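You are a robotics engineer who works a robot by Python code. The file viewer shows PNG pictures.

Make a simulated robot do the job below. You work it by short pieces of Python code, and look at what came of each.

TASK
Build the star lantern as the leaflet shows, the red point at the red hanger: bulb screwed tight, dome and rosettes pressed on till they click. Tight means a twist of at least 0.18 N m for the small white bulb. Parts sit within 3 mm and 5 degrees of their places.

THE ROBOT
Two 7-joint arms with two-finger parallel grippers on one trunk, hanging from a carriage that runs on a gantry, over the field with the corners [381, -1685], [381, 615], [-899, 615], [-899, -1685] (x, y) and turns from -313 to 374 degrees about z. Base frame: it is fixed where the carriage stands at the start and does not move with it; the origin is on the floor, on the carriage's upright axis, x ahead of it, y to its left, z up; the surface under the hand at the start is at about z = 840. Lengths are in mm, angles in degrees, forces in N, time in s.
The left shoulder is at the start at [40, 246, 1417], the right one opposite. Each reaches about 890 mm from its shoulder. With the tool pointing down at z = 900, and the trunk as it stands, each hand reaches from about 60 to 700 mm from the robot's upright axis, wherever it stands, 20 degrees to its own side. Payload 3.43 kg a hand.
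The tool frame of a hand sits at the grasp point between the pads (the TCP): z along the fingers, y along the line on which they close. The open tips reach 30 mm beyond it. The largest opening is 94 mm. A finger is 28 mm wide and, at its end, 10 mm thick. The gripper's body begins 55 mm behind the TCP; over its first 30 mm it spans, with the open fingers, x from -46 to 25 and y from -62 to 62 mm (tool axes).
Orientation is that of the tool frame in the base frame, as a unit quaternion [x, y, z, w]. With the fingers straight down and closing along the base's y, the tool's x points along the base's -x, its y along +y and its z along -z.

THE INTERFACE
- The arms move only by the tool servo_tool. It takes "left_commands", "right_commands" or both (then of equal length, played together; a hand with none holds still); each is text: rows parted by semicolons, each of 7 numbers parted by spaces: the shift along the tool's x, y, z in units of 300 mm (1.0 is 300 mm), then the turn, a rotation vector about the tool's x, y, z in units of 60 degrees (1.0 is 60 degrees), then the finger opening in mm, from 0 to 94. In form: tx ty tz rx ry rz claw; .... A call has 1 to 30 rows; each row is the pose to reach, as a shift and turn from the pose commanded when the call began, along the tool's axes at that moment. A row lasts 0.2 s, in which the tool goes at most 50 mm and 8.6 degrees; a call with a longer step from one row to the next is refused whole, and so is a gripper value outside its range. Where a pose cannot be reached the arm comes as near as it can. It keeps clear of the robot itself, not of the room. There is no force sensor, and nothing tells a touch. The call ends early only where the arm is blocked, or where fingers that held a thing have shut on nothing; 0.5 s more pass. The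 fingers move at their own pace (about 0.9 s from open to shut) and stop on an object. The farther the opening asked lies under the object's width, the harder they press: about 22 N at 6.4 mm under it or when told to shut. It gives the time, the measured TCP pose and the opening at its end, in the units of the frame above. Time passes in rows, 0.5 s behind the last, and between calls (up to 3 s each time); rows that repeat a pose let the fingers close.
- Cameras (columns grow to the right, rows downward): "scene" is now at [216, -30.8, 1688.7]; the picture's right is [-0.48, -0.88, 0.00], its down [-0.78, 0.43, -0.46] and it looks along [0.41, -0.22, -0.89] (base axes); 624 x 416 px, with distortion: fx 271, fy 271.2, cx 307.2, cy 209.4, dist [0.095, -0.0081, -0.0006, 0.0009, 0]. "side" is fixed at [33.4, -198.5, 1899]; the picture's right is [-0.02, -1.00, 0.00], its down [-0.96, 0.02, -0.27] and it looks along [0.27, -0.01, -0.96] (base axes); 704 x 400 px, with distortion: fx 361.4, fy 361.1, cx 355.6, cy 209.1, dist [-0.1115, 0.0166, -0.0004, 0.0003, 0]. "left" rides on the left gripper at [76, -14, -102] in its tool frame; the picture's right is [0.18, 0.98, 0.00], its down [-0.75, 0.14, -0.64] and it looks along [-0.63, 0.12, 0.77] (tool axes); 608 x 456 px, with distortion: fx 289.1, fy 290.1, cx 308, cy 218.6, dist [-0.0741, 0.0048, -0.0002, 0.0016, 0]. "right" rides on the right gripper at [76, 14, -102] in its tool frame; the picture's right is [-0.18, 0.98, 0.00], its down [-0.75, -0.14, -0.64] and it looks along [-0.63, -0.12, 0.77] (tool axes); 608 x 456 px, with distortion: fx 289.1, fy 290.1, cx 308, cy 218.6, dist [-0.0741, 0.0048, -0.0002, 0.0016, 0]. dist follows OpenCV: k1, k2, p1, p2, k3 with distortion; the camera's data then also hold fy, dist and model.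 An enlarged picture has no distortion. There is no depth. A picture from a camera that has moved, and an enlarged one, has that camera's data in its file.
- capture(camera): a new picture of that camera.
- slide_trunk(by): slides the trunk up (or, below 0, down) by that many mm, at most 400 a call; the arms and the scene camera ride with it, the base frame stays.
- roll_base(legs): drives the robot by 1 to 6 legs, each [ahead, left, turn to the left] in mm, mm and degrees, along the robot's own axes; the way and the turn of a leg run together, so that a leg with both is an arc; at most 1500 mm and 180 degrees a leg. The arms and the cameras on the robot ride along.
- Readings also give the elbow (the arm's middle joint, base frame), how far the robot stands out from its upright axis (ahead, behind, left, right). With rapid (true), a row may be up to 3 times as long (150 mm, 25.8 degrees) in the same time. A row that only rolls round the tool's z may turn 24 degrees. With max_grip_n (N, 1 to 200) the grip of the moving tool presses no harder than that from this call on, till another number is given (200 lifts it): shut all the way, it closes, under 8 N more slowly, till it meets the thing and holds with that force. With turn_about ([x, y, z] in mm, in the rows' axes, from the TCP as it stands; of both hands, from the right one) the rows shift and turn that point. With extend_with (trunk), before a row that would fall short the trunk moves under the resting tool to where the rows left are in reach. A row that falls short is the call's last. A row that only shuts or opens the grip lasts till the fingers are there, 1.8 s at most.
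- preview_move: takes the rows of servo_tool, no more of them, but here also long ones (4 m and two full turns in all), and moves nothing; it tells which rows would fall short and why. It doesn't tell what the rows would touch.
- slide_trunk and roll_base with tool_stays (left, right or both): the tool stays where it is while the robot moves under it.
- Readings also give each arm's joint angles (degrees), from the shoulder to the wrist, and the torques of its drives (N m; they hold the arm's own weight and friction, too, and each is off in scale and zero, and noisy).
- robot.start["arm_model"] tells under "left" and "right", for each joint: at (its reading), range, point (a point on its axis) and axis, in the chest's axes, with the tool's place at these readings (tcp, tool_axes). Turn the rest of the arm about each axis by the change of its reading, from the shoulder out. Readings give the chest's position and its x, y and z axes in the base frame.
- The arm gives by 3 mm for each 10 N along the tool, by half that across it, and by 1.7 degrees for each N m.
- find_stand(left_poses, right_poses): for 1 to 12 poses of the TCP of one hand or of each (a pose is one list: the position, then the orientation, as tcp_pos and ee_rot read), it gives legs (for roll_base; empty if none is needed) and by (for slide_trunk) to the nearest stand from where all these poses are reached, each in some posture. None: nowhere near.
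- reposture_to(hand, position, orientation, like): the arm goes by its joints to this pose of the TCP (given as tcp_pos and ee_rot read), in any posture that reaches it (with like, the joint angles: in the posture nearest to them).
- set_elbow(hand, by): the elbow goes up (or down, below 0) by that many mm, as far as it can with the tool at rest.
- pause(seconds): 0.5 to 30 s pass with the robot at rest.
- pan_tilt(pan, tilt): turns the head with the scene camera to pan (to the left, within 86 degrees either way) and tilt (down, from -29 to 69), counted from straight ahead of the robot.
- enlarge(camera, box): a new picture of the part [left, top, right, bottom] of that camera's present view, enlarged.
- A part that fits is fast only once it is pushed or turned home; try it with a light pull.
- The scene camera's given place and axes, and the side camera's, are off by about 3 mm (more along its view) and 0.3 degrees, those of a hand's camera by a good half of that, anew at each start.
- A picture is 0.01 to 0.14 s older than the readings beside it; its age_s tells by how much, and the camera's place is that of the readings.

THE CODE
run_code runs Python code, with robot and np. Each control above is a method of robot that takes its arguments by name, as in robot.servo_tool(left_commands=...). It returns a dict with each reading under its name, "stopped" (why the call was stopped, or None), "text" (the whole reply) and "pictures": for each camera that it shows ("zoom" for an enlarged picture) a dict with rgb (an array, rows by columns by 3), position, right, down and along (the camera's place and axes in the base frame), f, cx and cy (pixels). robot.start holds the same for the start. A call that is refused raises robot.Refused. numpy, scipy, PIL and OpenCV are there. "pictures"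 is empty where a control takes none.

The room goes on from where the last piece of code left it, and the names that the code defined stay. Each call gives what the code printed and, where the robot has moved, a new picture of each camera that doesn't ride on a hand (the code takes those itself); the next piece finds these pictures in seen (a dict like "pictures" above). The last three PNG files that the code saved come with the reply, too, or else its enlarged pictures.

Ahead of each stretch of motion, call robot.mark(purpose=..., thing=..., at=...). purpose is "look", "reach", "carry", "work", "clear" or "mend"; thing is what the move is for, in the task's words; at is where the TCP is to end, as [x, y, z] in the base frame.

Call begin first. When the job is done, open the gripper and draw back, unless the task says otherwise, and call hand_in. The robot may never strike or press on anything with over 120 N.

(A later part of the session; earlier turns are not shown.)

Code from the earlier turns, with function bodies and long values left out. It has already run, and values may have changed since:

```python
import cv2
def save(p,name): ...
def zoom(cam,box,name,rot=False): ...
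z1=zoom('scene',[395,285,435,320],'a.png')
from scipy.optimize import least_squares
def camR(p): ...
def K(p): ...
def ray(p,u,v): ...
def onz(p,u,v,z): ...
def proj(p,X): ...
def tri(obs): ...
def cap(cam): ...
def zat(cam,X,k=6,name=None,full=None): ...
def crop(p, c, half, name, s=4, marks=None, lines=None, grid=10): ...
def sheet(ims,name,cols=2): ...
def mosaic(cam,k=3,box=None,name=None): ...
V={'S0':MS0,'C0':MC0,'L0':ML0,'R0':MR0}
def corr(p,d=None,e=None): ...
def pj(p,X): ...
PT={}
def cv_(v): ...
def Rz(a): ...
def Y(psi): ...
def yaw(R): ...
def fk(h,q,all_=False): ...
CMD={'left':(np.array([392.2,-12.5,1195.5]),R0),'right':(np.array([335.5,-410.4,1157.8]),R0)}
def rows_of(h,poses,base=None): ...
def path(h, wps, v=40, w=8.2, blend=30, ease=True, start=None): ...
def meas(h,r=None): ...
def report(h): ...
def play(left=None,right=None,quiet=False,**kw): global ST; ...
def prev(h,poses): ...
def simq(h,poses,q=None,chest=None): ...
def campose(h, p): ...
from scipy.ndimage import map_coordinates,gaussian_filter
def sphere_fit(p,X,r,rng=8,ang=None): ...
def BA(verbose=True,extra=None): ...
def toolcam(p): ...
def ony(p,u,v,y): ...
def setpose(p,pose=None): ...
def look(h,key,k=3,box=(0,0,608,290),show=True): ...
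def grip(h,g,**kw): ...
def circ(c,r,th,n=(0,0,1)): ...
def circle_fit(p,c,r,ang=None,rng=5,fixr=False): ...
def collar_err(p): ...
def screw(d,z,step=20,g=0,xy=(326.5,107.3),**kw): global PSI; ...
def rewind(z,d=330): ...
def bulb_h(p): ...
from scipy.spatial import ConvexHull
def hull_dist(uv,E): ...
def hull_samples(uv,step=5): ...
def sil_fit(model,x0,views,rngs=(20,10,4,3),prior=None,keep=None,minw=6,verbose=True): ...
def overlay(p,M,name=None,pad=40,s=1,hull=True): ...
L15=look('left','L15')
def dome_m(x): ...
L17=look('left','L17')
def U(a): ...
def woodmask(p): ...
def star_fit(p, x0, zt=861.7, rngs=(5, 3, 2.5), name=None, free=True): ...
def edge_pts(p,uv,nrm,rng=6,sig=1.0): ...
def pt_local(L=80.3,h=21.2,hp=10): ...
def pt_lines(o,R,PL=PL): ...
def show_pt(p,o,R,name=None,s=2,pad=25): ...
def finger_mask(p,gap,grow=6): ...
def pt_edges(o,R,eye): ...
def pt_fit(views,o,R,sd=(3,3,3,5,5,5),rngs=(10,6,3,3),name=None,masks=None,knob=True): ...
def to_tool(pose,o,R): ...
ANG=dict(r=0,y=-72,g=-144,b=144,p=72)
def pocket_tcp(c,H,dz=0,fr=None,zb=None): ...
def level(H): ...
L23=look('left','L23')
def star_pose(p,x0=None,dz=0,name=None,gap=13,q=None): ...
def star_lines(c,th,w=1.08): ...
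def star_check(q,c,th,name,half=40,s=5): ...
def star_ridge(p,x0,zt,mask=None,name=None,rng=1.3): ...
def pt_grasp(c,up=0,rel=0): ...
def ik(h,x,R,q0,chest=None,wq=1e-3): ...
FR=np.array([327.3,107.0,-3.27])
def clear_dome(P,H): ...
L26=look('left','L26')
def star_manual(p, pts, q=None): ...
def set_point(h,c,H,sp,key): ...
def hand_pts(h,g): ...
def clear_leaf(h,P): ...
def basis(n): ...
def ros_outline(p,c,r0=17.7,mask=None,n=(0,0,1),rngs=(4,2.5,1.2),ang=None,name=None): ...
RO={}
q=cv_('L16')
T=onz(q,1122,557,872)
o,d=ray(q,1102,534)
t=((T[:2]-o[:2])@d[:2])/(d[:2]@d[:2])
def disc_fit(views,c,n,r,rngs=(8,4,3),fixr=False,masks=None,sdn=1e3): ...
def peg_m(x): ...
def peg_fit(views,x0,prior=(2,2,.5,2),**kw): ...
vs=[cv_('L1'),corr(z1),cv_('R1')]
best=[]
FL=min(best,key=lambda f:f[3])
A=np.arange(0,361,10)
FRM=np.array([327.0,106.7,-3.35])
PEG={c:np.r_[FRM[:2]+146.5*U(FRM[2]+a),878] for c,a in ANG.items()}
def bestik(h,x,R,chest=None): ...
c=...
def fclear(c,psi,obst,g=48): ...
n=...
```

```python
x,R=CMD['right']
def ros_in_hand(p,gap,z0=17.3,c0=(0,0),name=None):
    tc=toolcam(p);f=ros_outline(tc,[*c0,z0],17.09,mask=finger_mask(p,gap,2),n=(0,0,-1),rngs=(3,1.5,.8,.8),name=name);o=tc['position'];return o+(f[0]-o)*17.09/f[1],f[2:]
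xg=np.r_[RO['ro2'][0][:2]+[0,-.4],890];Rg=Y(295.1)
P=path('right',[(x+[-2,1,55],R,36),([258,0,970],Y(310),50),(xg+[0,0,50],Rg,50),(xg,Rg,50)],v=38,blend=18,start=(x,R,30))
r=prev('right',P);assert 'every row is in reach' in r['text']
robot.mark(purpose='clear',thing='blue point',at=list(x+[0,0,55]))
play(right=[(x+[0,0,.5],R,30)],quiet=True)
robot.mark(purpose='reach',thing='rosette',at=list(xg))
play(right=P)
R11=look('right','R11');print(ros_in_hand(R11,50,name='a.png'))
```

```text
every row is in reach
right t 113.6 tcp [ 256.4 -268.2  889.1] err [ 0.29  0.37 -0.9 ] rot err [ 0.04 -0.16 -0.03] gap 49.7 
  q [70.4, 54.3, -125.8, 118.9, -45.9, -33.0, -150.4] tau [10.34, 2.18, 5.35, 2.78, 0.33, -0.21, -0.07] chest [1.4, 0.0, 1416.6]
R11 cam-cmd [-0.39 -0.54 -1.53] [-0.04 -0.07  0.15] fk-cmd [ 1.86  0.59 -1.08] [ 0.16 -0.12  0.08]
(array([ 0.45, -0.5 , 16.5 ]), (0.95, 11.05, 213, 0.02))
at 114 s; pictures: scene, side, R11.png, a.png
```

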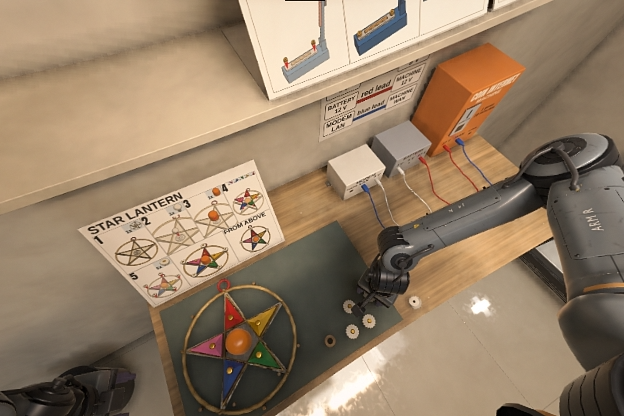

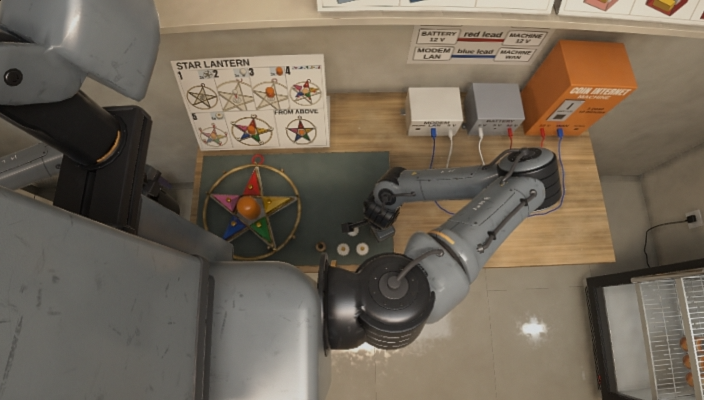

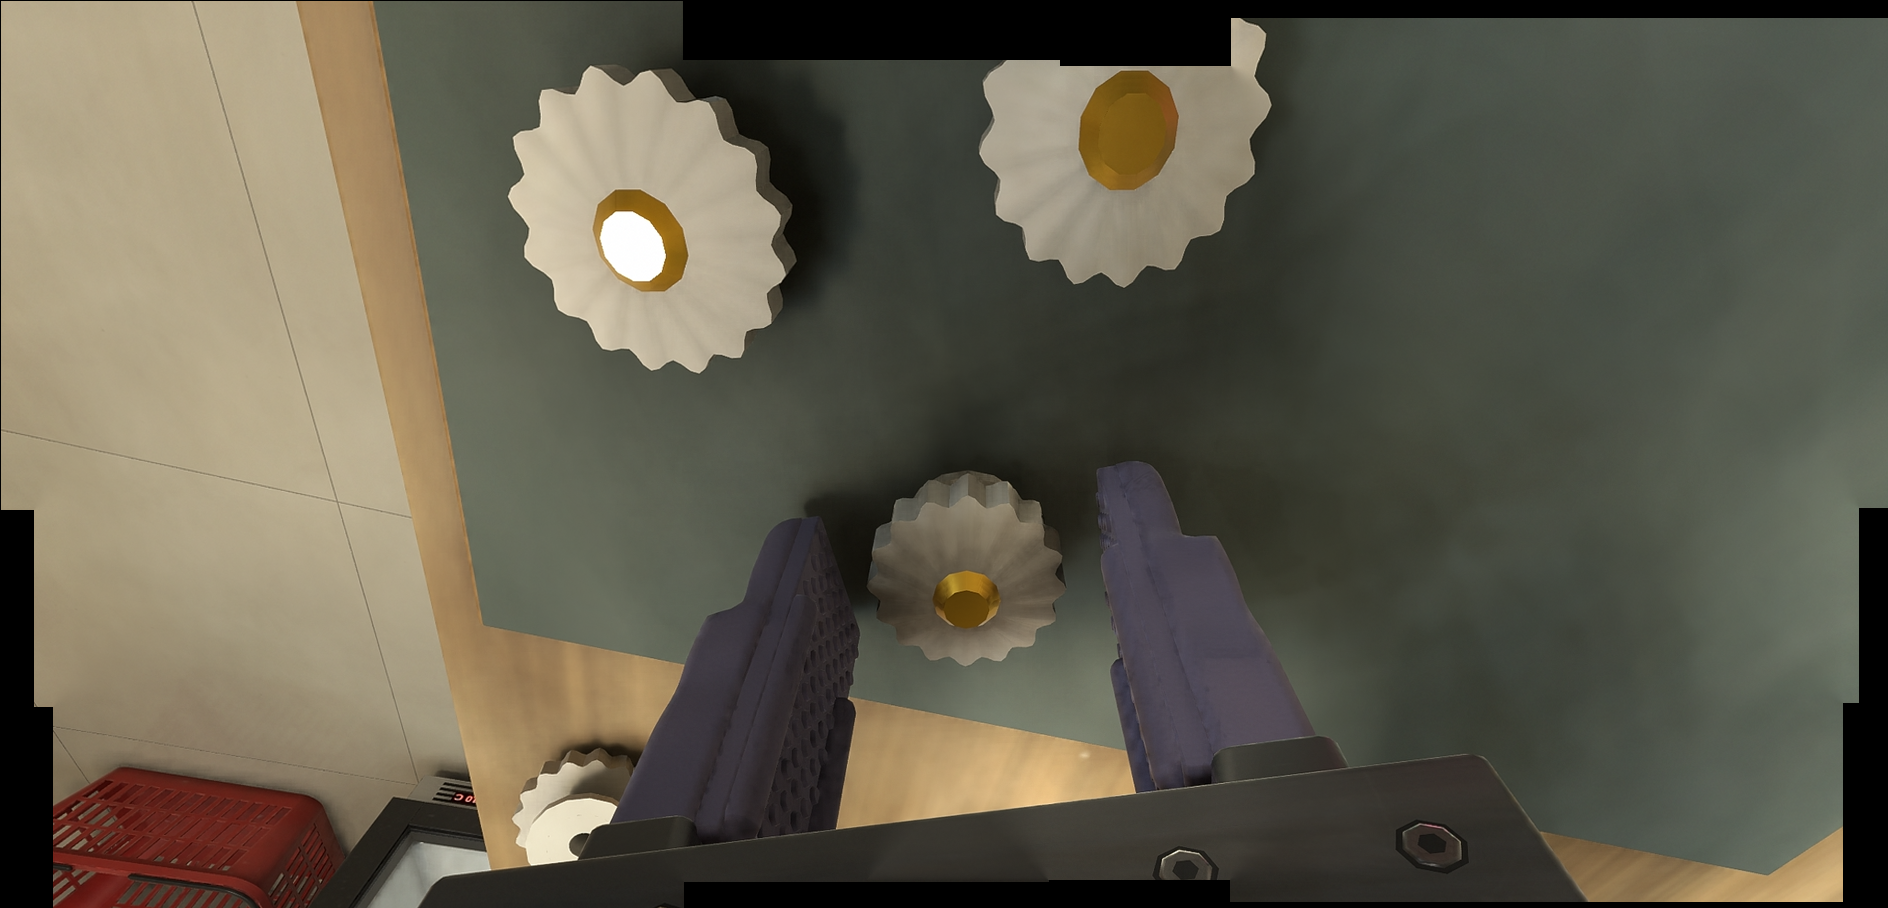

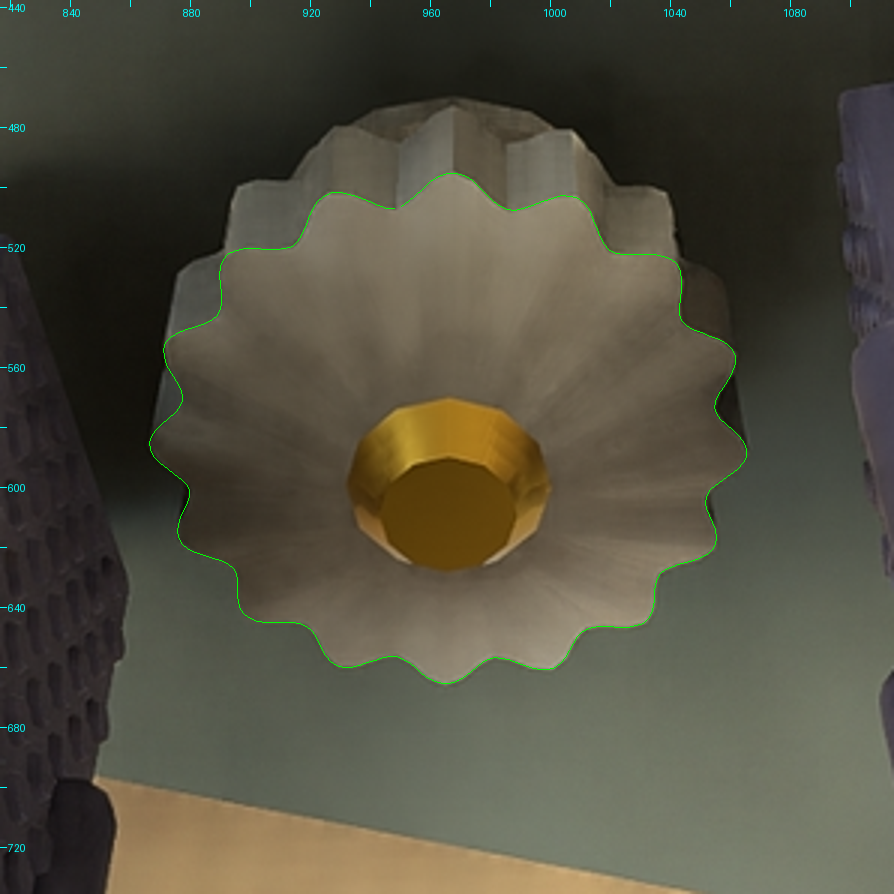

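```python
grip('right',0)
x0,R0_=CMD['right'];Rp=Y(285);xp=np.r_[PEG['y'][:2],949]
robot.mark(purpose='carry',thing='rosette',at=[*PEG['y'][:2],899])
play(right=path('right',[(x0+[0,0,50],R0_,0),(xp+[0,0,8],Rp,0),(xp,Rp,0)],v=36,blend=18))
R12=look('right','R12',4,(110,0,510,250));Hr=ros_in_hand(R12,34,name='a.png');print(Hr)
```

```text
right t 114.6 tcp [ 256.4 -268.2  889.2] err [ 0.29  0.37 -0.8 ] rot err [ 0.04 -0.16 -0.03] gap 32.8 
  q [70.4, 54.4, -125.8, 118.9, -45.9, -33.0, -150.4] tau [9.73, 1.84, 5.22, 2.54, 0.34, -0.15, -0.09] chest [1.4, 0.0, 1416.5]
right t 117.0 tcp [364.1 -35.8 948.6] err [ 0.05 -0.76 -0.4 ] rot err [-0.02  0.16  0.02] gap 32.8 
  q [75.2, 14.1, -110.0, 98.9, -68.7, -17.6, -111.1] tau [16.28, -1.64, 8.31, 0.75, 0.41, -0.23, -0.11] chest [1.4, 0.0, 1416.8]
R12 cam-cmd [-0.13  0.12 -0.13] [-0.07  0.21  0.1 ] fk-cmd [ 0.94 -0.31 -0.38] [0.01 0.17 0.1 ]
(array([9.26, 1.72, 4.76]), (0.79, 10.18, 112, 0.33))
at 117 s; pictures: scene, side, R12.png, a.png
```

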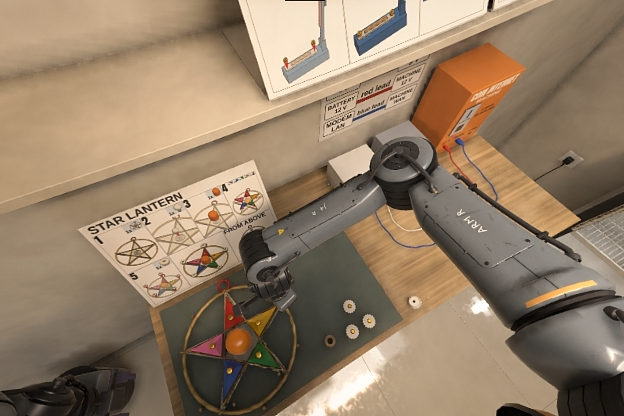

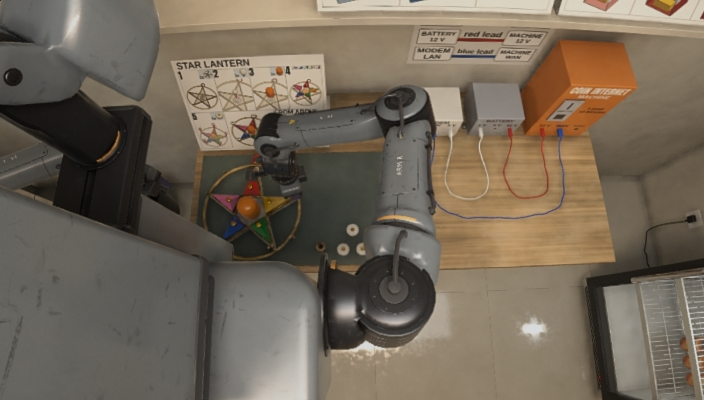

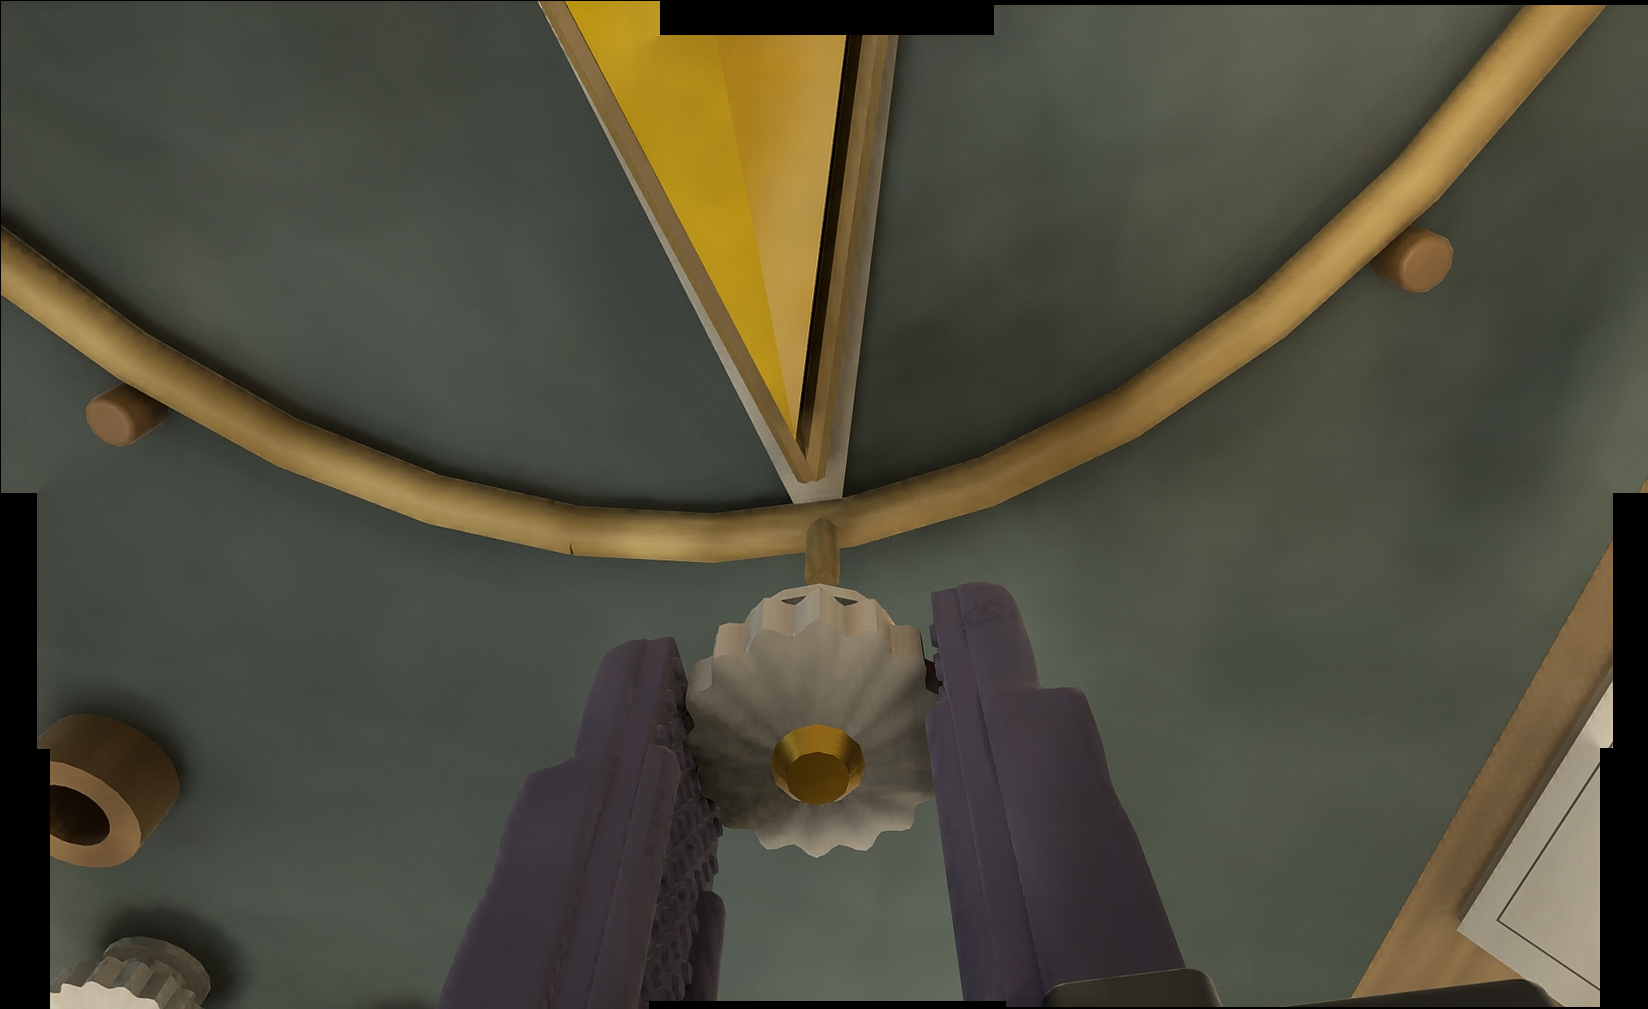

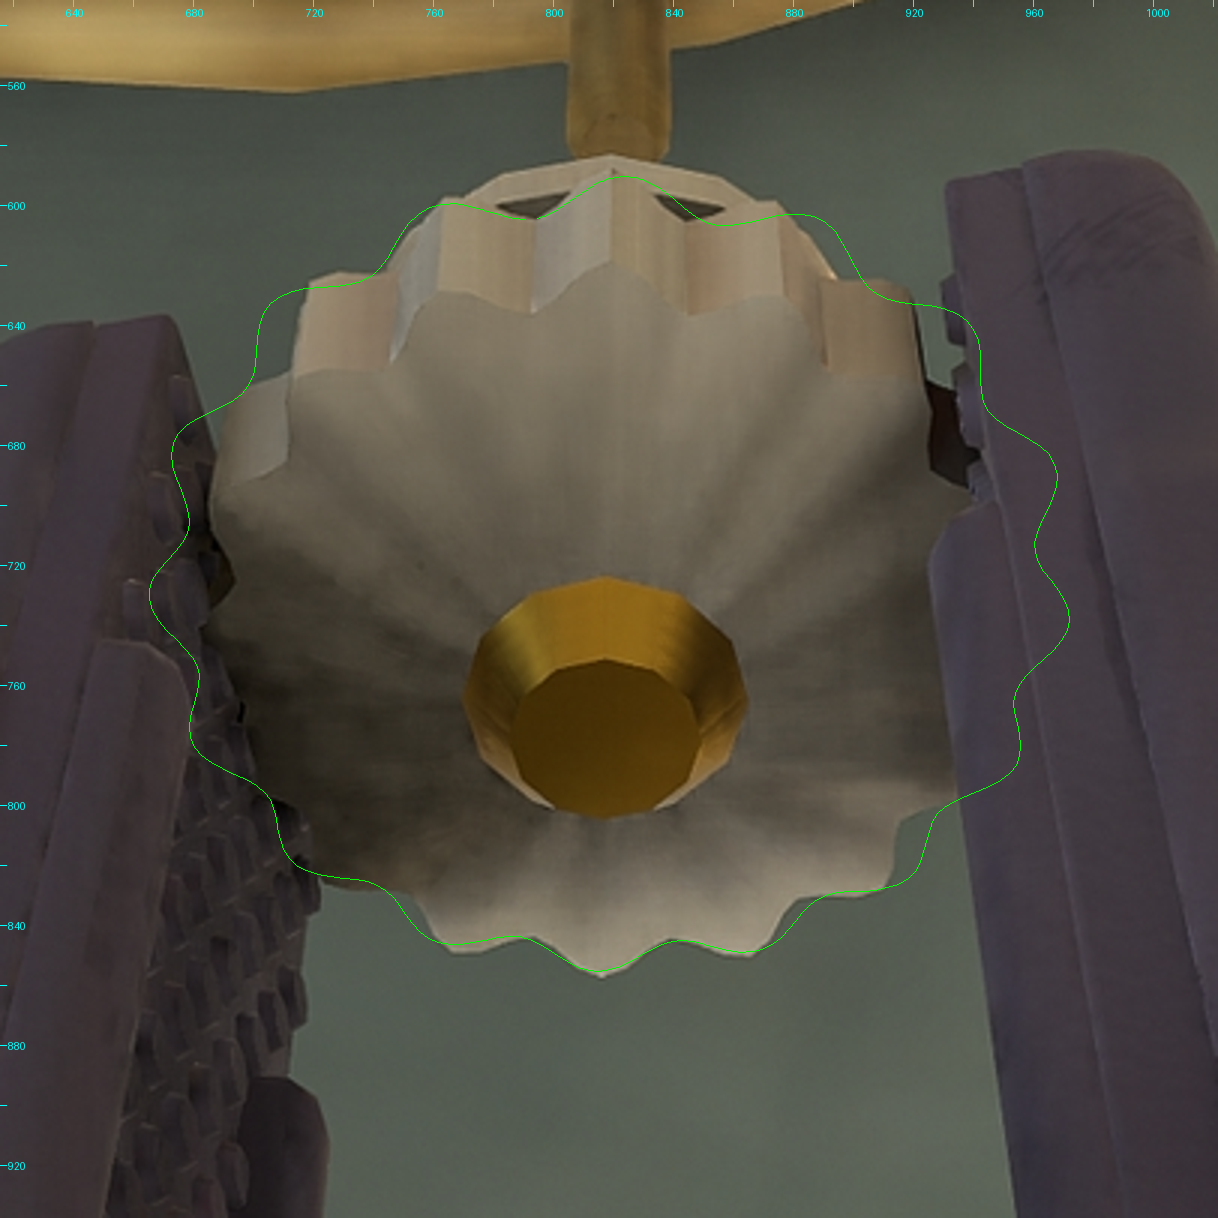

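```python
SP={'L17':([327.43,107.1,865.04],-3.17,'gp'),'L23':([327.85,107.24,864.37],-3.39,'rg'),'L26':([327.39,107.38,865.3],-3.29,'rb'),'R3':([326.23,107.2,865.97],-3.5,'yp'),'R6':([326.7,105.72,865.35],-3.374,'yb'),'R9':([326.98,105.69,865.37],-3.58,'gp'),'L15':([326.76,107.57,864.12],-3.35,'y')}
SP['L15']=(*star_pose(L15,gap=77)[:2],'y');SP['L17']=(*star_pose(L17,gap=58)[:2],'gp');SP['L23']=(*star_pose(L23,[327.7,107.2,-3.4])[:2],'rg');SP['L26']=(*star_pose(L26)[:2],'rb')
vs=[]
for k,(c,th,cs) in SP.items():
    for cc in cs:
        q=corr(V[k]);Rq=Rz(-(th+ANG[cc]));q['position']=Rq.apply(q['position']-c)+[0,0,865]
        for a in('right','down','along'): q[a]=Rq.apply(q[a])
        vs.append(q)
xpeg=peg_fit(vs,[146.5,0,3,878],prior=(2,2,.5,2))
def ros_parts(p,c,gap):
    tc=toolcam(p);a0=np.degrees(np.arctan2(tc['position'][1],tc['position'][0]));c=np.array(c,float)
    return [circle_fit(tc,c+[0,0,20.2],13.05,a0+np.r_[-32:-7:2,8:33:2],rng=5,fixr=True),circle_fit(tc,c-[0,0,4],5.9,a0+np.arange(-120,120,4),rng=7),circle_fit(tc,c-[0,0,7],3.95,a0+np.r_[-30:30:4,120:240:4],rng=5)]
for k in('R11','R12'):
    for f in ros_parts(V[k],[.45,-.3,16.5],34): print(k,f)
```

```text
fit [146.96   0.02   3.02 878.56] [(23, 0.32), (19, 0.61), (28, 1.04), (23, 0.76), (24, 0.56), (29, 0.41), (28, 0.57), (23, 0.42), (23, 0.45), (28, 0.21), (23, 0.25), (28, 0.35), (18, 0.84)]
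R11 (array([ 0.63, -0.45, 36.7 ]), 13.05, np.float64(0.05742264263874297))
R11 (array([ 0.43, -0.49, 12.5 ]), np.float64(5.919173355104675), np.float64(0.048464399507312184))
R11 (array([ 0.42, -0.49,  9.5 ]), np.float64(3.904569993824849), np.float64(0.033799836013965745))
R12 (array([ 0.43, -0.17, 36.7 ]), 13.05, np.float64(0.051843415660111525))
R12 (array([ 0.17, -0.23, 12.5 ]), np.float64(5.933621178068877), np.float64(0.05156778946042273))
R12 (array([ 0.17, -0.22,  9.5 ]), np.float64(3.92695726201583), np.float64(0.03148002824861518))
at 117 s; pictures: none, as the robot has not moved
```

```python
def ring_pts(c,ang,zc,rt):
    return [circ([c[0],c[1],zc+rt*np.sin(a)],147+rt*np.cos(a),ang) for a in np.radians(np.arange(0,360,15))]
# outline of the backing's arm, learnt where the star's pose is known
def arm_edges(q,c,th,d0=None,zb=-9.8,rng=6,rr=(85,138)):
    out=[]
    for sg in(-1,1):
        n=U(th+72*sg);t=U(th+72*sg-90*sg);ss=np.arange(rr[0]-8,rr[1]-8,1.)
        X=np.c_[np.array(c[:2])+n*(d0 or 46.5)+np.outer(ss,t),np.full(len(ss),c[2]+zb)];uv=pj(q,X);nn=pj(q,X+np.r_[n,0])-uv;nn/=np.linalg.norm(nn,axis=1)[:,None]
        ok=uv[:,1]>80;E,W=edge_pts(q,uv[ok],nn[ok],rng);Q=np.array([onz(q,*e,c[2]+zb)[:2] for e in E]);out.append(np.median((Q-c[:2])@n))
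    return np.array(out)
q=corr(R12);a=FRM[2]+ANG['y']
tip=onz(q,811.5,482,865.4);print('from tip',tip[:2]+12*U(a))
xp=peg_fit([q],[*(tip[:2]+12*U(a)),3.02,879],prior=(.5,.5,.01,.01));print(xp)
print('top by eye',onz(q,821.5,581,879))
c=np.r_[xp[:2]-147*U(a),865.4]
uv=pj(q,peg_m(xp));Hh=ConvexHull(uv)
crop(q,(815,520),(60,90),'a.png',6,lines=[uv[np.r_[Hh.vertices,Hh.vertices[0]]],pj(q,circ([*xp[:2],879],2.3,np.arange(0,361,15)))]+[pj(q,L) for L in star_lines(c,FRM[2])])
print(CMD['right'][0]+CMD['right'][1].apply([.2,-.2,36.7]))
```

```text
from tip [364.8  -35.96]
fit [364.4  -34.83   3.02 879.  ] [(18, 0.25)]
[364.4  -34.83   3.02 879.  ]
top by eye [364.41 -35.98 879.  ]
[363.81 -34.9  912.3 ]
at 117 s; pictures: a.png
```

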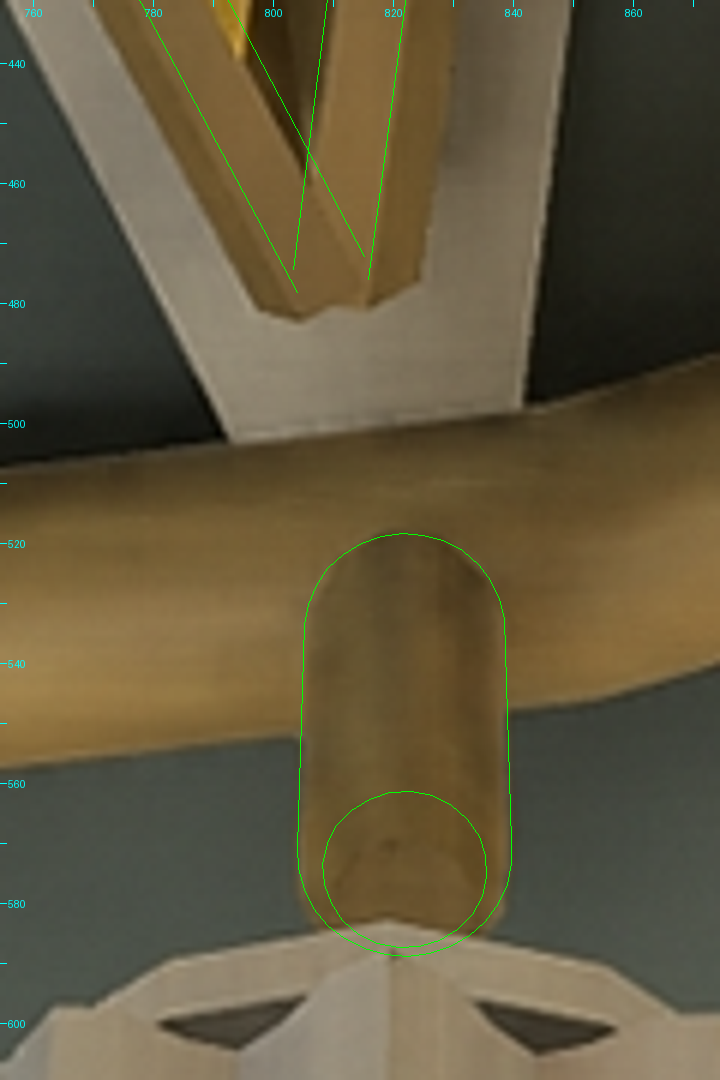

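```python
HR_=np.array([.2,-.2,36.7])
def over(pegxy,R,Hh,zfoot): return np.r_[pegxy,zfoot]-R.apply(Hh)
def tip_view(p,c,pegxy,name,zs=865.4):
    q=corr(p);a=FRM[2]+ANG[c];cc=np.r_[np.array(pegxy)-147*U(a),zs];t=pj(q,np.r_[np.array(pegxy)-12*U(a),zs])[0];print('expected tip px',t)
    crop(q,t+[0,10],(60,60),name,7,lines=[pj(q,L) for L in star_lines(cc,FRM[2])])
pg=np.array([364.6,-35.85]);R=CMD['right'][1]
play(right=[(over(pg,R,HR_,z),R,0) for z in(900,888,882)])
R13=look('right','R13',4,(110,0,510,250));tip_view(R13,'y',pg,'a.png')
```

```text
right t 118.0 tcp [365.9 -36.4 917.6] err [ 1.06 -0.41 -1.1 ] rot err [-0.11  0.23  0.27] gap 32.8 
  q [72.5, 13.2, -112.0, 94.7, -65.3, -18.9, -114.5] tau [15.9, -1.73, 8.19, 0.95, 0.39, -0.21, -0.08] chest [1.4, 0.0, 1416.8]
R13 cam-cmd [ 0.36 -0.41  0.08] [-0.07  0.09  0.23] fk-cmd [ 1.01 -0.16 -0.42] [-0.01  0.16  0.16]
expected tip px [803.86 546.19]
at 118 s; pictures: scene, side, R13.png, a.png
```

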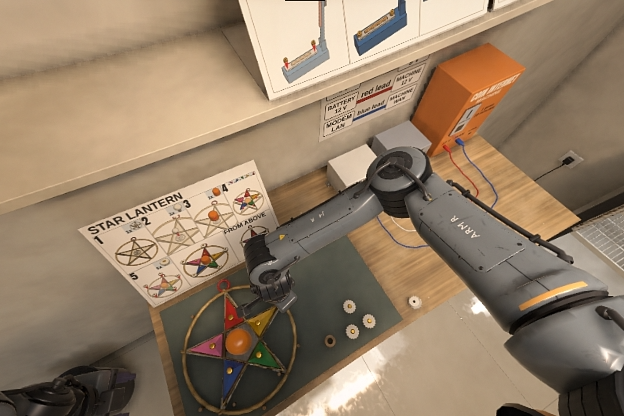

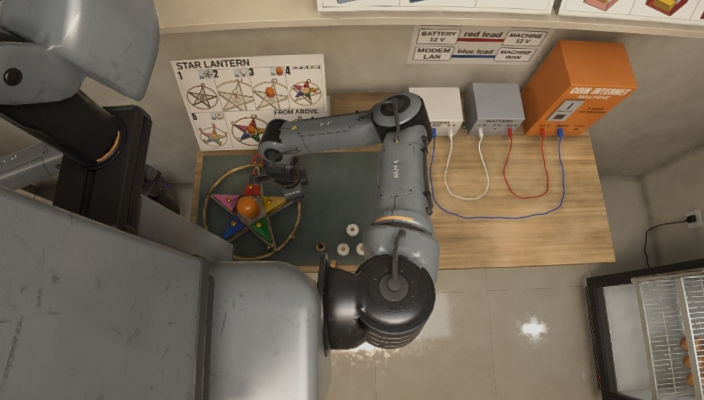

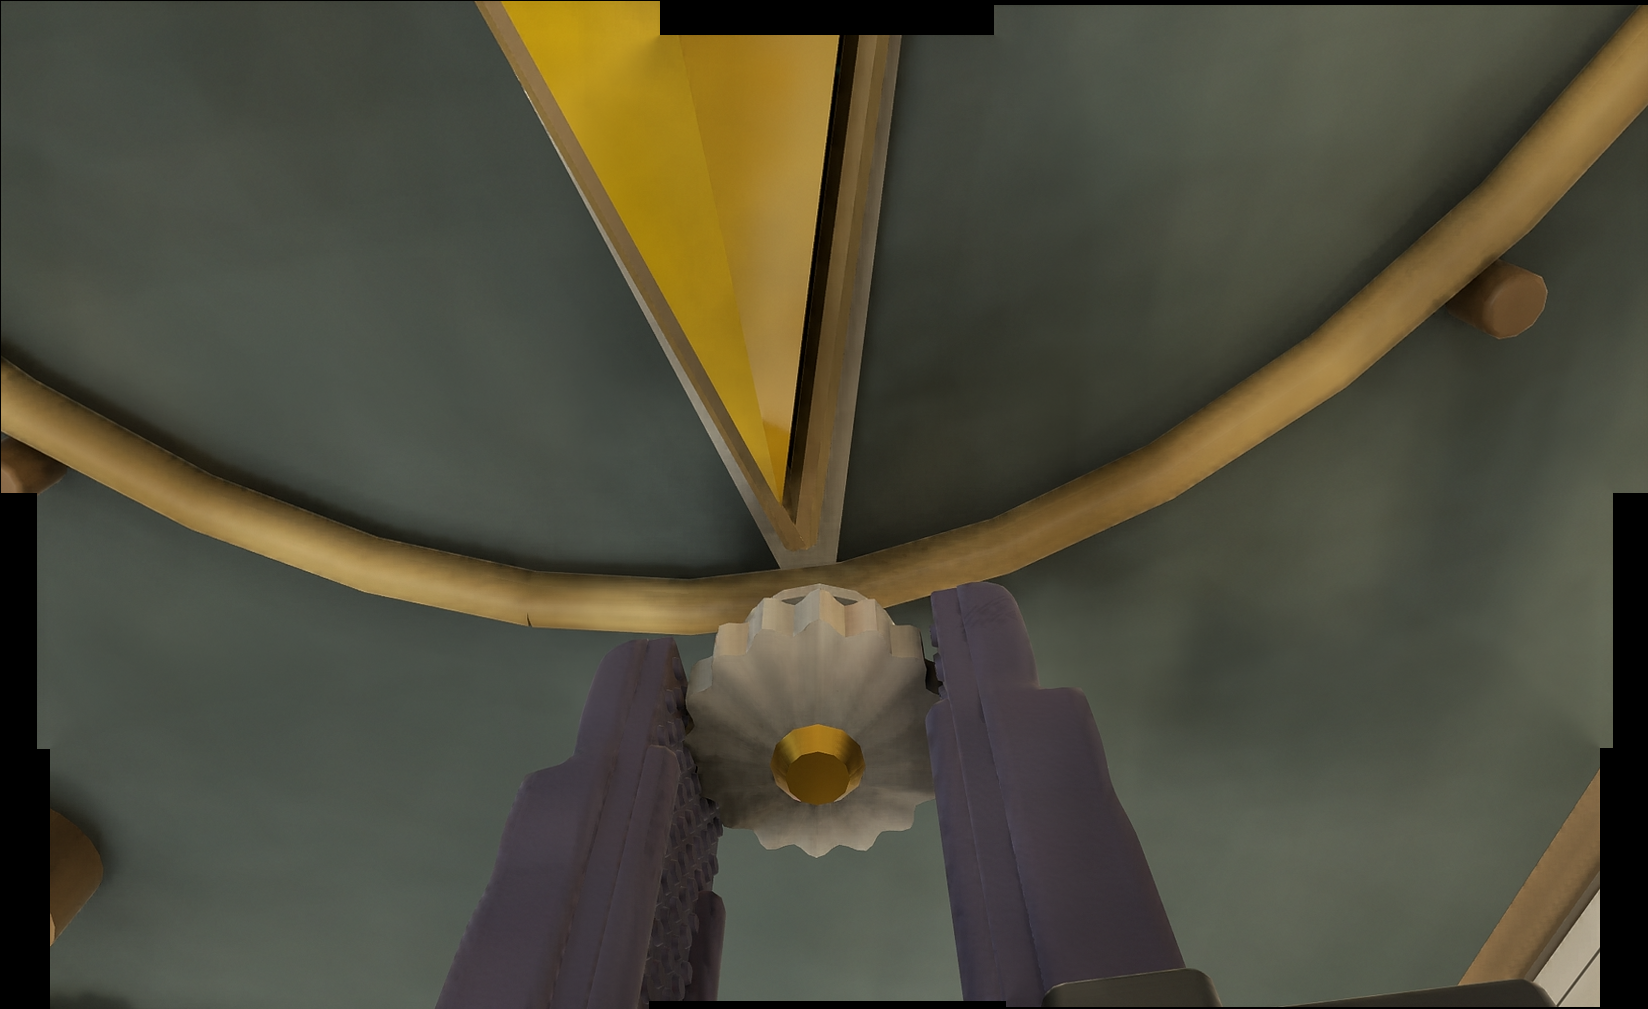

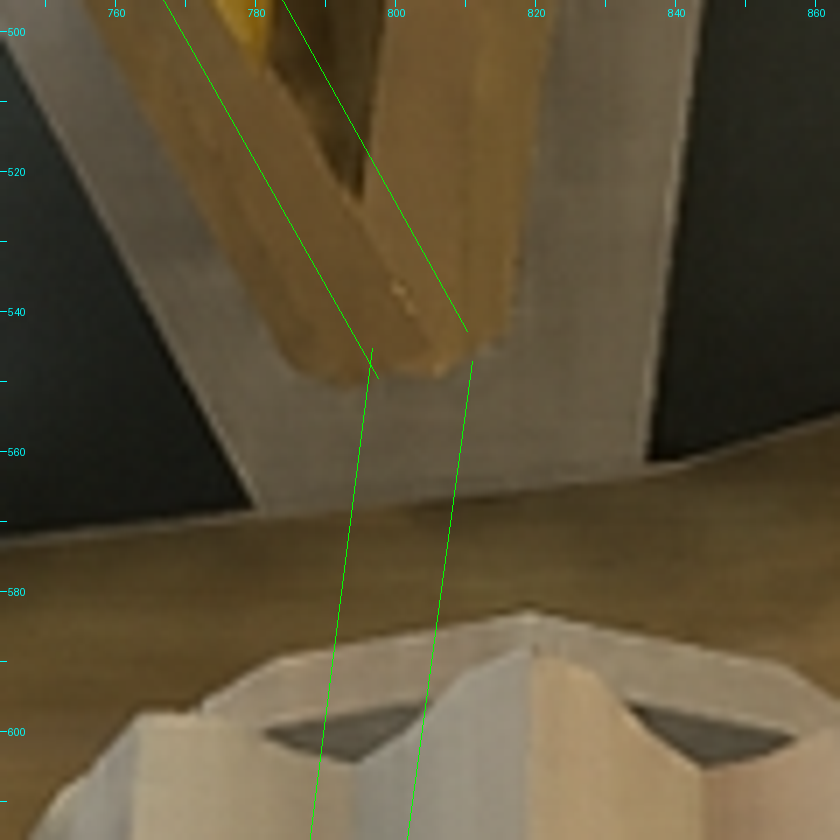

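```python
q=corr(R13);q0=corr(R12)
d1=onz(q,799.5,548.5,865.4)-onz(q0,810.5,480.5,865.4)
d2=onz(q,808,564.75,857)-onz(q0,817.25,500.5,857);print(d1,d2)
pg2=pg+(d1[:2]+d2[:2])/2;print(pg2)
robot.mark(purpose='work',thing='rosette',at=list(over(pg2,R,HR_,864)))
play(right=[(over(pg2,R,HR_,z),R,0) for z in(880.5,878,874,869,864,860)])
R14=look('right','R14',4,(110,0,510,250))
for f in ros_parts(R14,[.2,-.2,16.5],34): print(f)
```

```text
[-0.64 -0.53  0.  ] [-0.64 -0.16  0.  ]
[363.96 -36.19]
right t 119.4 tcp [363.4 -35.8 903.9] err [-0.8   0.54  7.2 ] rot err [-0.04  0.32  0.27] gap 32.7 
  q [71.0, 12.6, -112.9, 92.5, -63.6, -19.4, -116.2] tau [11.5, -1.73, 4.31, -2.48, 1.13, -0.93, -0.13] chest [0.3, -0.7, 1417.1]
R14 cam-cmd [-0.98 -1.38  8.2 ] [-0.01  0.23  0.21] fk-cmd [-0.61 -0.01  6.33] [0.03 0.26 0.27]
(array([ 0.42, -0.16, 36.7 ]), 13.05, np.float64(0.05407639816060161))
(array([ 0.16, -0.26, 12.5 ]), np.float64(5.936724872512906), np.float64(0.049843290248752226))
(array([ 0.15, -0.26,  9.5 ]), np.float64(3.92605359179984), np.float64(0.04231060795734232))
at 119 s; pictures: scene, side, R14.png
```

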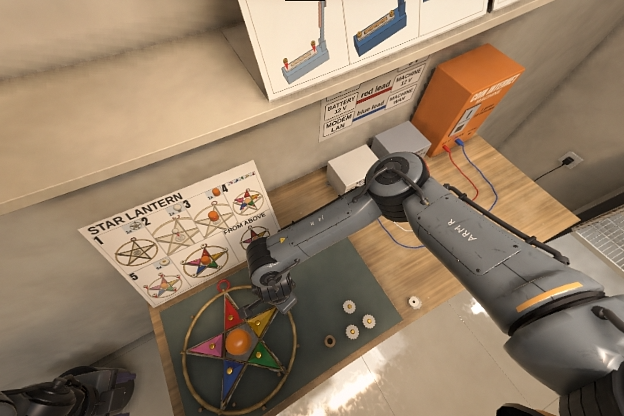

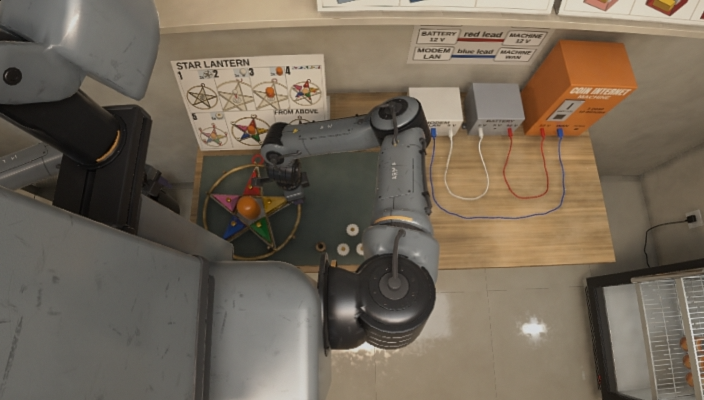

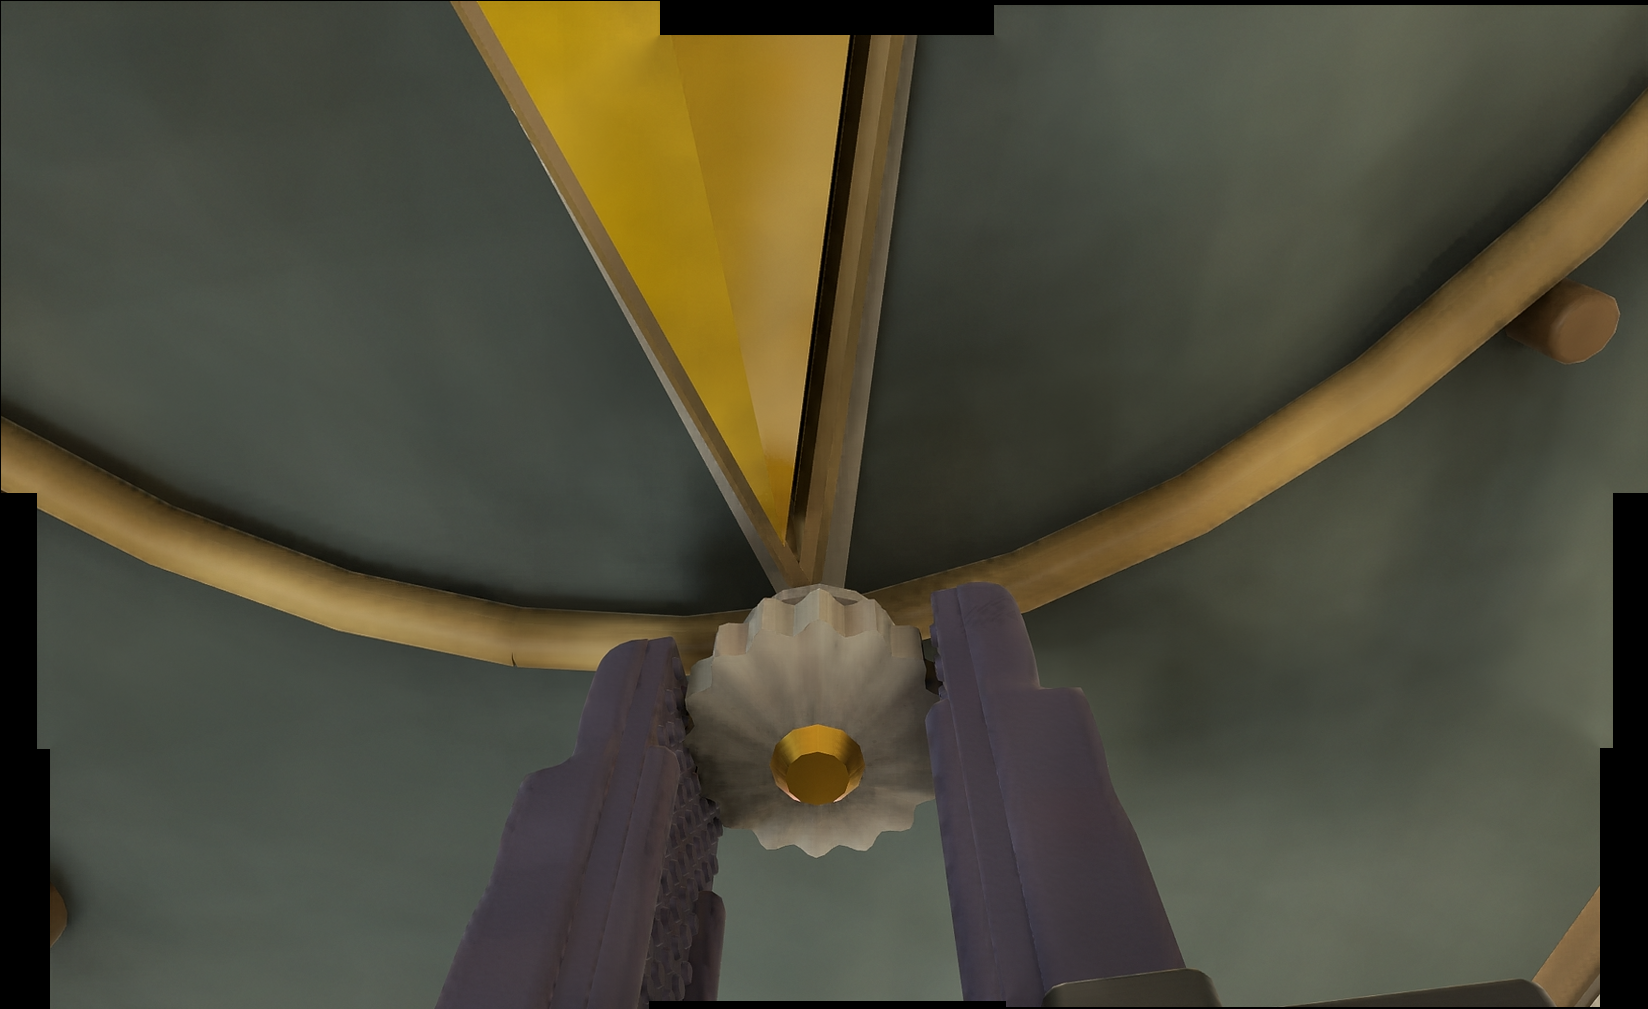

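```python
def rel_motion(pa,pb,zs):
    # how far the frame has moved away along the tool's z between two hand pictures, from the ring's edges (mm)
    tc=toolcam(pa);hsv=cv2.cvtColor(cv2.GaussianBlur(pa['rgb'],(0,0),1),cv2.COLOR_RGB2HSV)
    ch=lambda p:cv2.GaussianBlur(np.clip((p['rgb'][...,0].astype(np.float32)-p['rgb'][...,2])/(p['rgb'].astype(np.float32).sum(2)+10),.04,.13),(0,0),1.2)
    A,B=ch(pa),ch(pb);g=np.hypot(*np.gradient(A));m=(g>.012)&(finger_mask(pa,34,14)==0)
    v,u=np.where(m);D=np.c_[(u-tc['cx'])/tc['f'],(v-tc['cy'])/tc['f'],np.ones(len(u))]@camR(tc).T;X=tc['position']+D*((zs-tc['position'][2])/D[:,2])[:,None]
    ok=(abs(np.hypot(X[:,0]-147,X[:,1])-147)<7)&(abs(X[:,1])>32)&(abs(X[:,1])<100);X=X[ok];a=A[v[ok],u[ok]]
    def f(x):
        uv=pj(tc,X+[x[1],x[2],x[0]]);return map_coordinates(B,[uv[:,1],uv[:,0]],order=1,mode='nearest')-a
    zz=np.arange(-3,18,.25);z0=zz[np.argmin([np.mean(abs(f([z,0,0]))) for z in zz])]
    s=least_squares(f,[z0+.01,.01,.01],loss='soft_l1',f_scale=.005,diff_step=None,jac='3-point');return s.x,len(X)
print('check on the approach (expect ~14):',rel_motion(R14,R13,46.5))
play(right=[(over(pg2,R,HR_,z),R,0) for z in(866,870.2)])
R15=look('right','R15',4,(110,0,510,250));print(rel_motion(R14,R15,46.5))
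```

```text
check on the approach (expect ~14): (array([14.39, -0.31, -0.94]), 5038)
right t 120.1 tcp [364.6 -36.1 906.2] err [ 0.4   0.24 -0.7 ] rot err [-0.09  0.07  0.21] gap 32.7 
  q [71.3, 12.7, -112.8, 93.0, -64.0, -19.5, -115.7] tau [16.8, -2.53, 8.72, 1.11, 0.28, 0.04, -0.06] chest [-0.4, 0.8, 1415.8]
R15 cam-cmd [-0.72  0.28 -0.82] [-0.21  0.08  0.28] fk-cmd [-1.16  0.85 -2.31] [-0.11  0.1   0.2 ]
(array([-0.05, -0.23, -0.15]), 5038)
at 120 s; pictures: scene, side, R15.png
```

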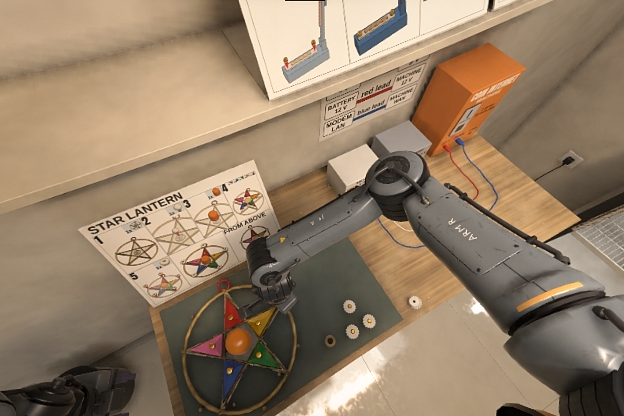

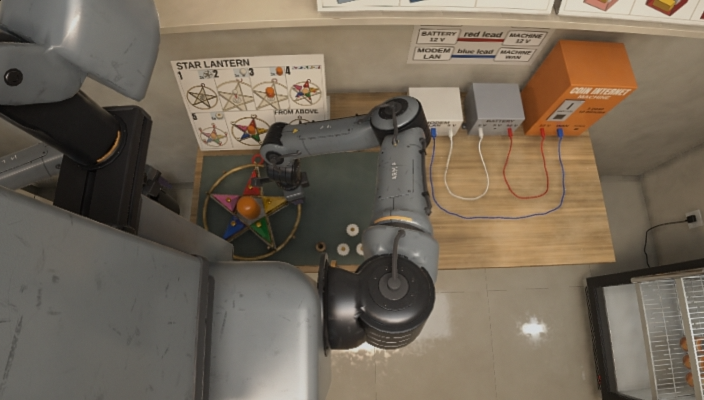

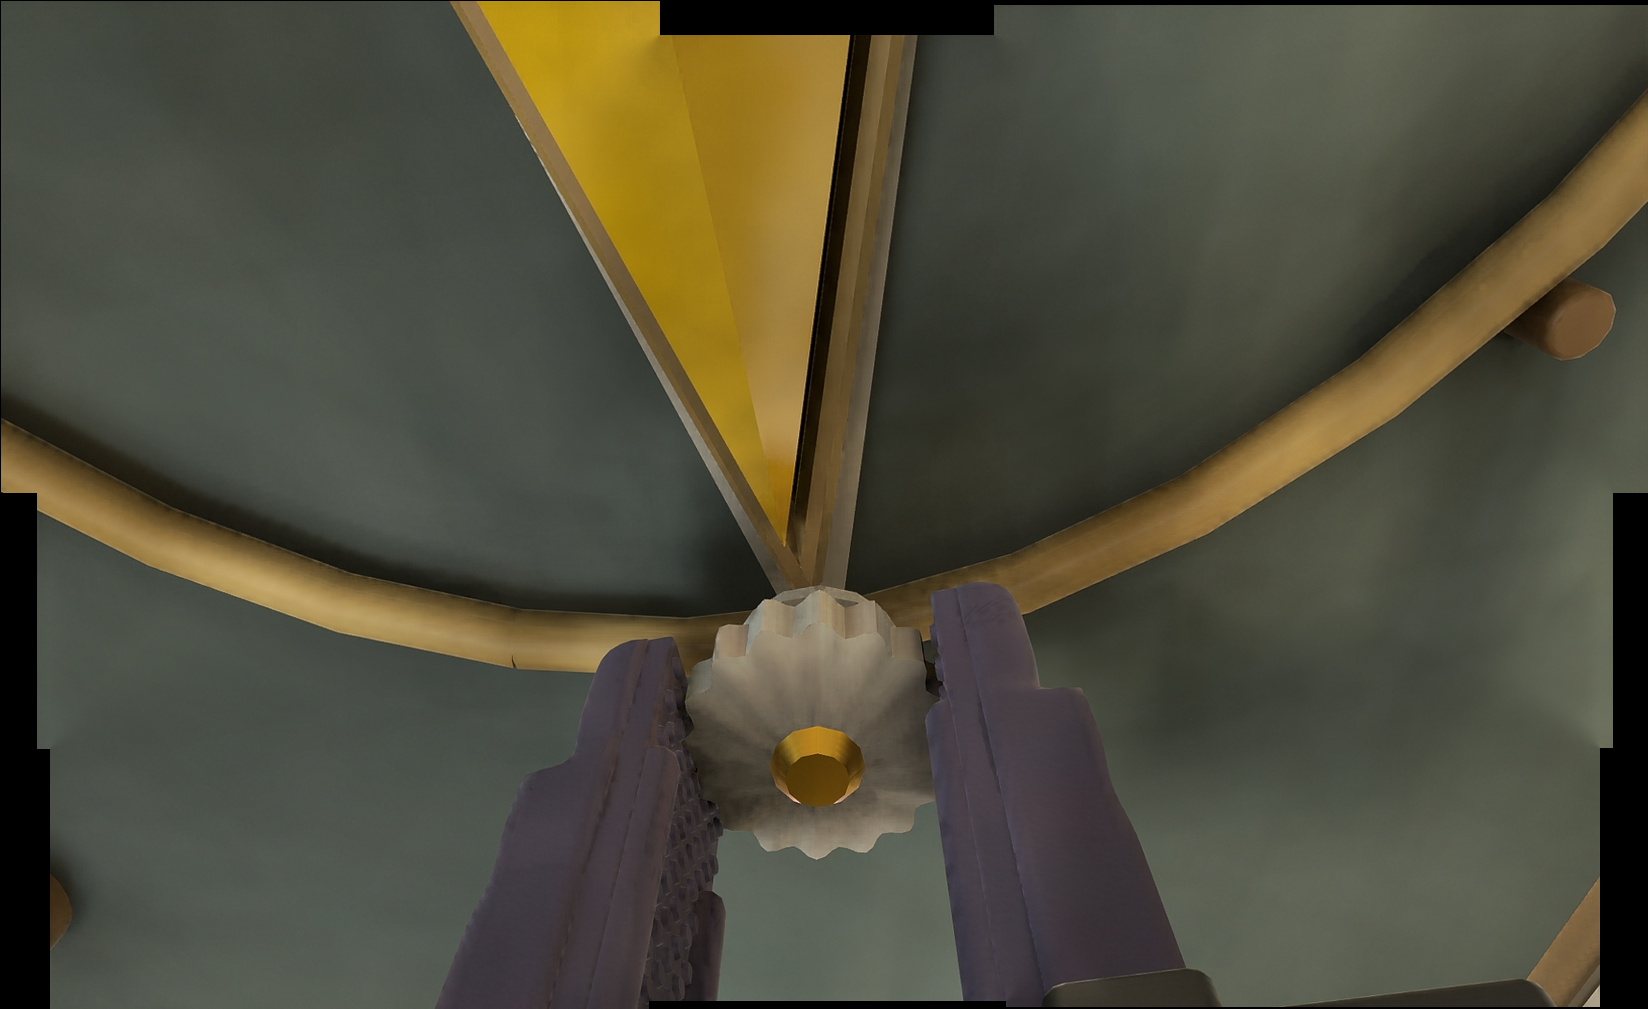

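```python
x=over(pg2,R,HR_,867.4)
play(right=[(x,R,0),(x,R,50)],quiet=True)
xg=np.r_[RO['ro4'][0][:2]+[0,-.3],890];Rg=Y(236.25)
P=path('right',[(x+[0,0,42],R,50),(xg+[0,0,50],Rg,50),(xg,Rg,50)],v=36,blend=18)
robot.mark(purpose='reach',thing='rosette',at=list(xg))
play(right=P)
R16=look('right','R16');Hr=ros_in_hand(R16,50);print(Hr)
for f in ros_parts(R16,Hr[0],50): print(f)
```

```text
right t 123.7 tcp [ 200.6 -224.9  889.2] err [-0.46  0.36 -0.8 ] rot err [ 0.11 -0.2   0.21] gap 49.3 
  q [60.0, 50.9, -119.4, 124.3, -51.1, -43.8, -83.8] tau [8.89, 2.75, 4.29, 3.87, 0.39, -0.15, -0.1] chest [-0.4, 0.7, 1415.7]
R16 cam-cmd [ 0.85  1.46 -0.3 ] [ 0.1  -0.22  0.25] fk-cmd [-0.75  0.97 -1.37] [ 0.04 -0.15  0.17]
(array([-1.11, -0.44, 17.49]), (0.93, 10.96, 239, 0.01))
(array([-0.92, -0.37, 37.69]), 13.05, np.float64(0.04784264664561011))
(array([-1.09, -0.41, 13.49]), np.float64(5.9103249596837095), np.float64(0.05025561149701252))
(array([-1.09, -0.47, 10.49]), np.float64(3.927828730097397), np.float64(0.03048172984140063))
at 124 s; pictures: scene, side, R16.png
```

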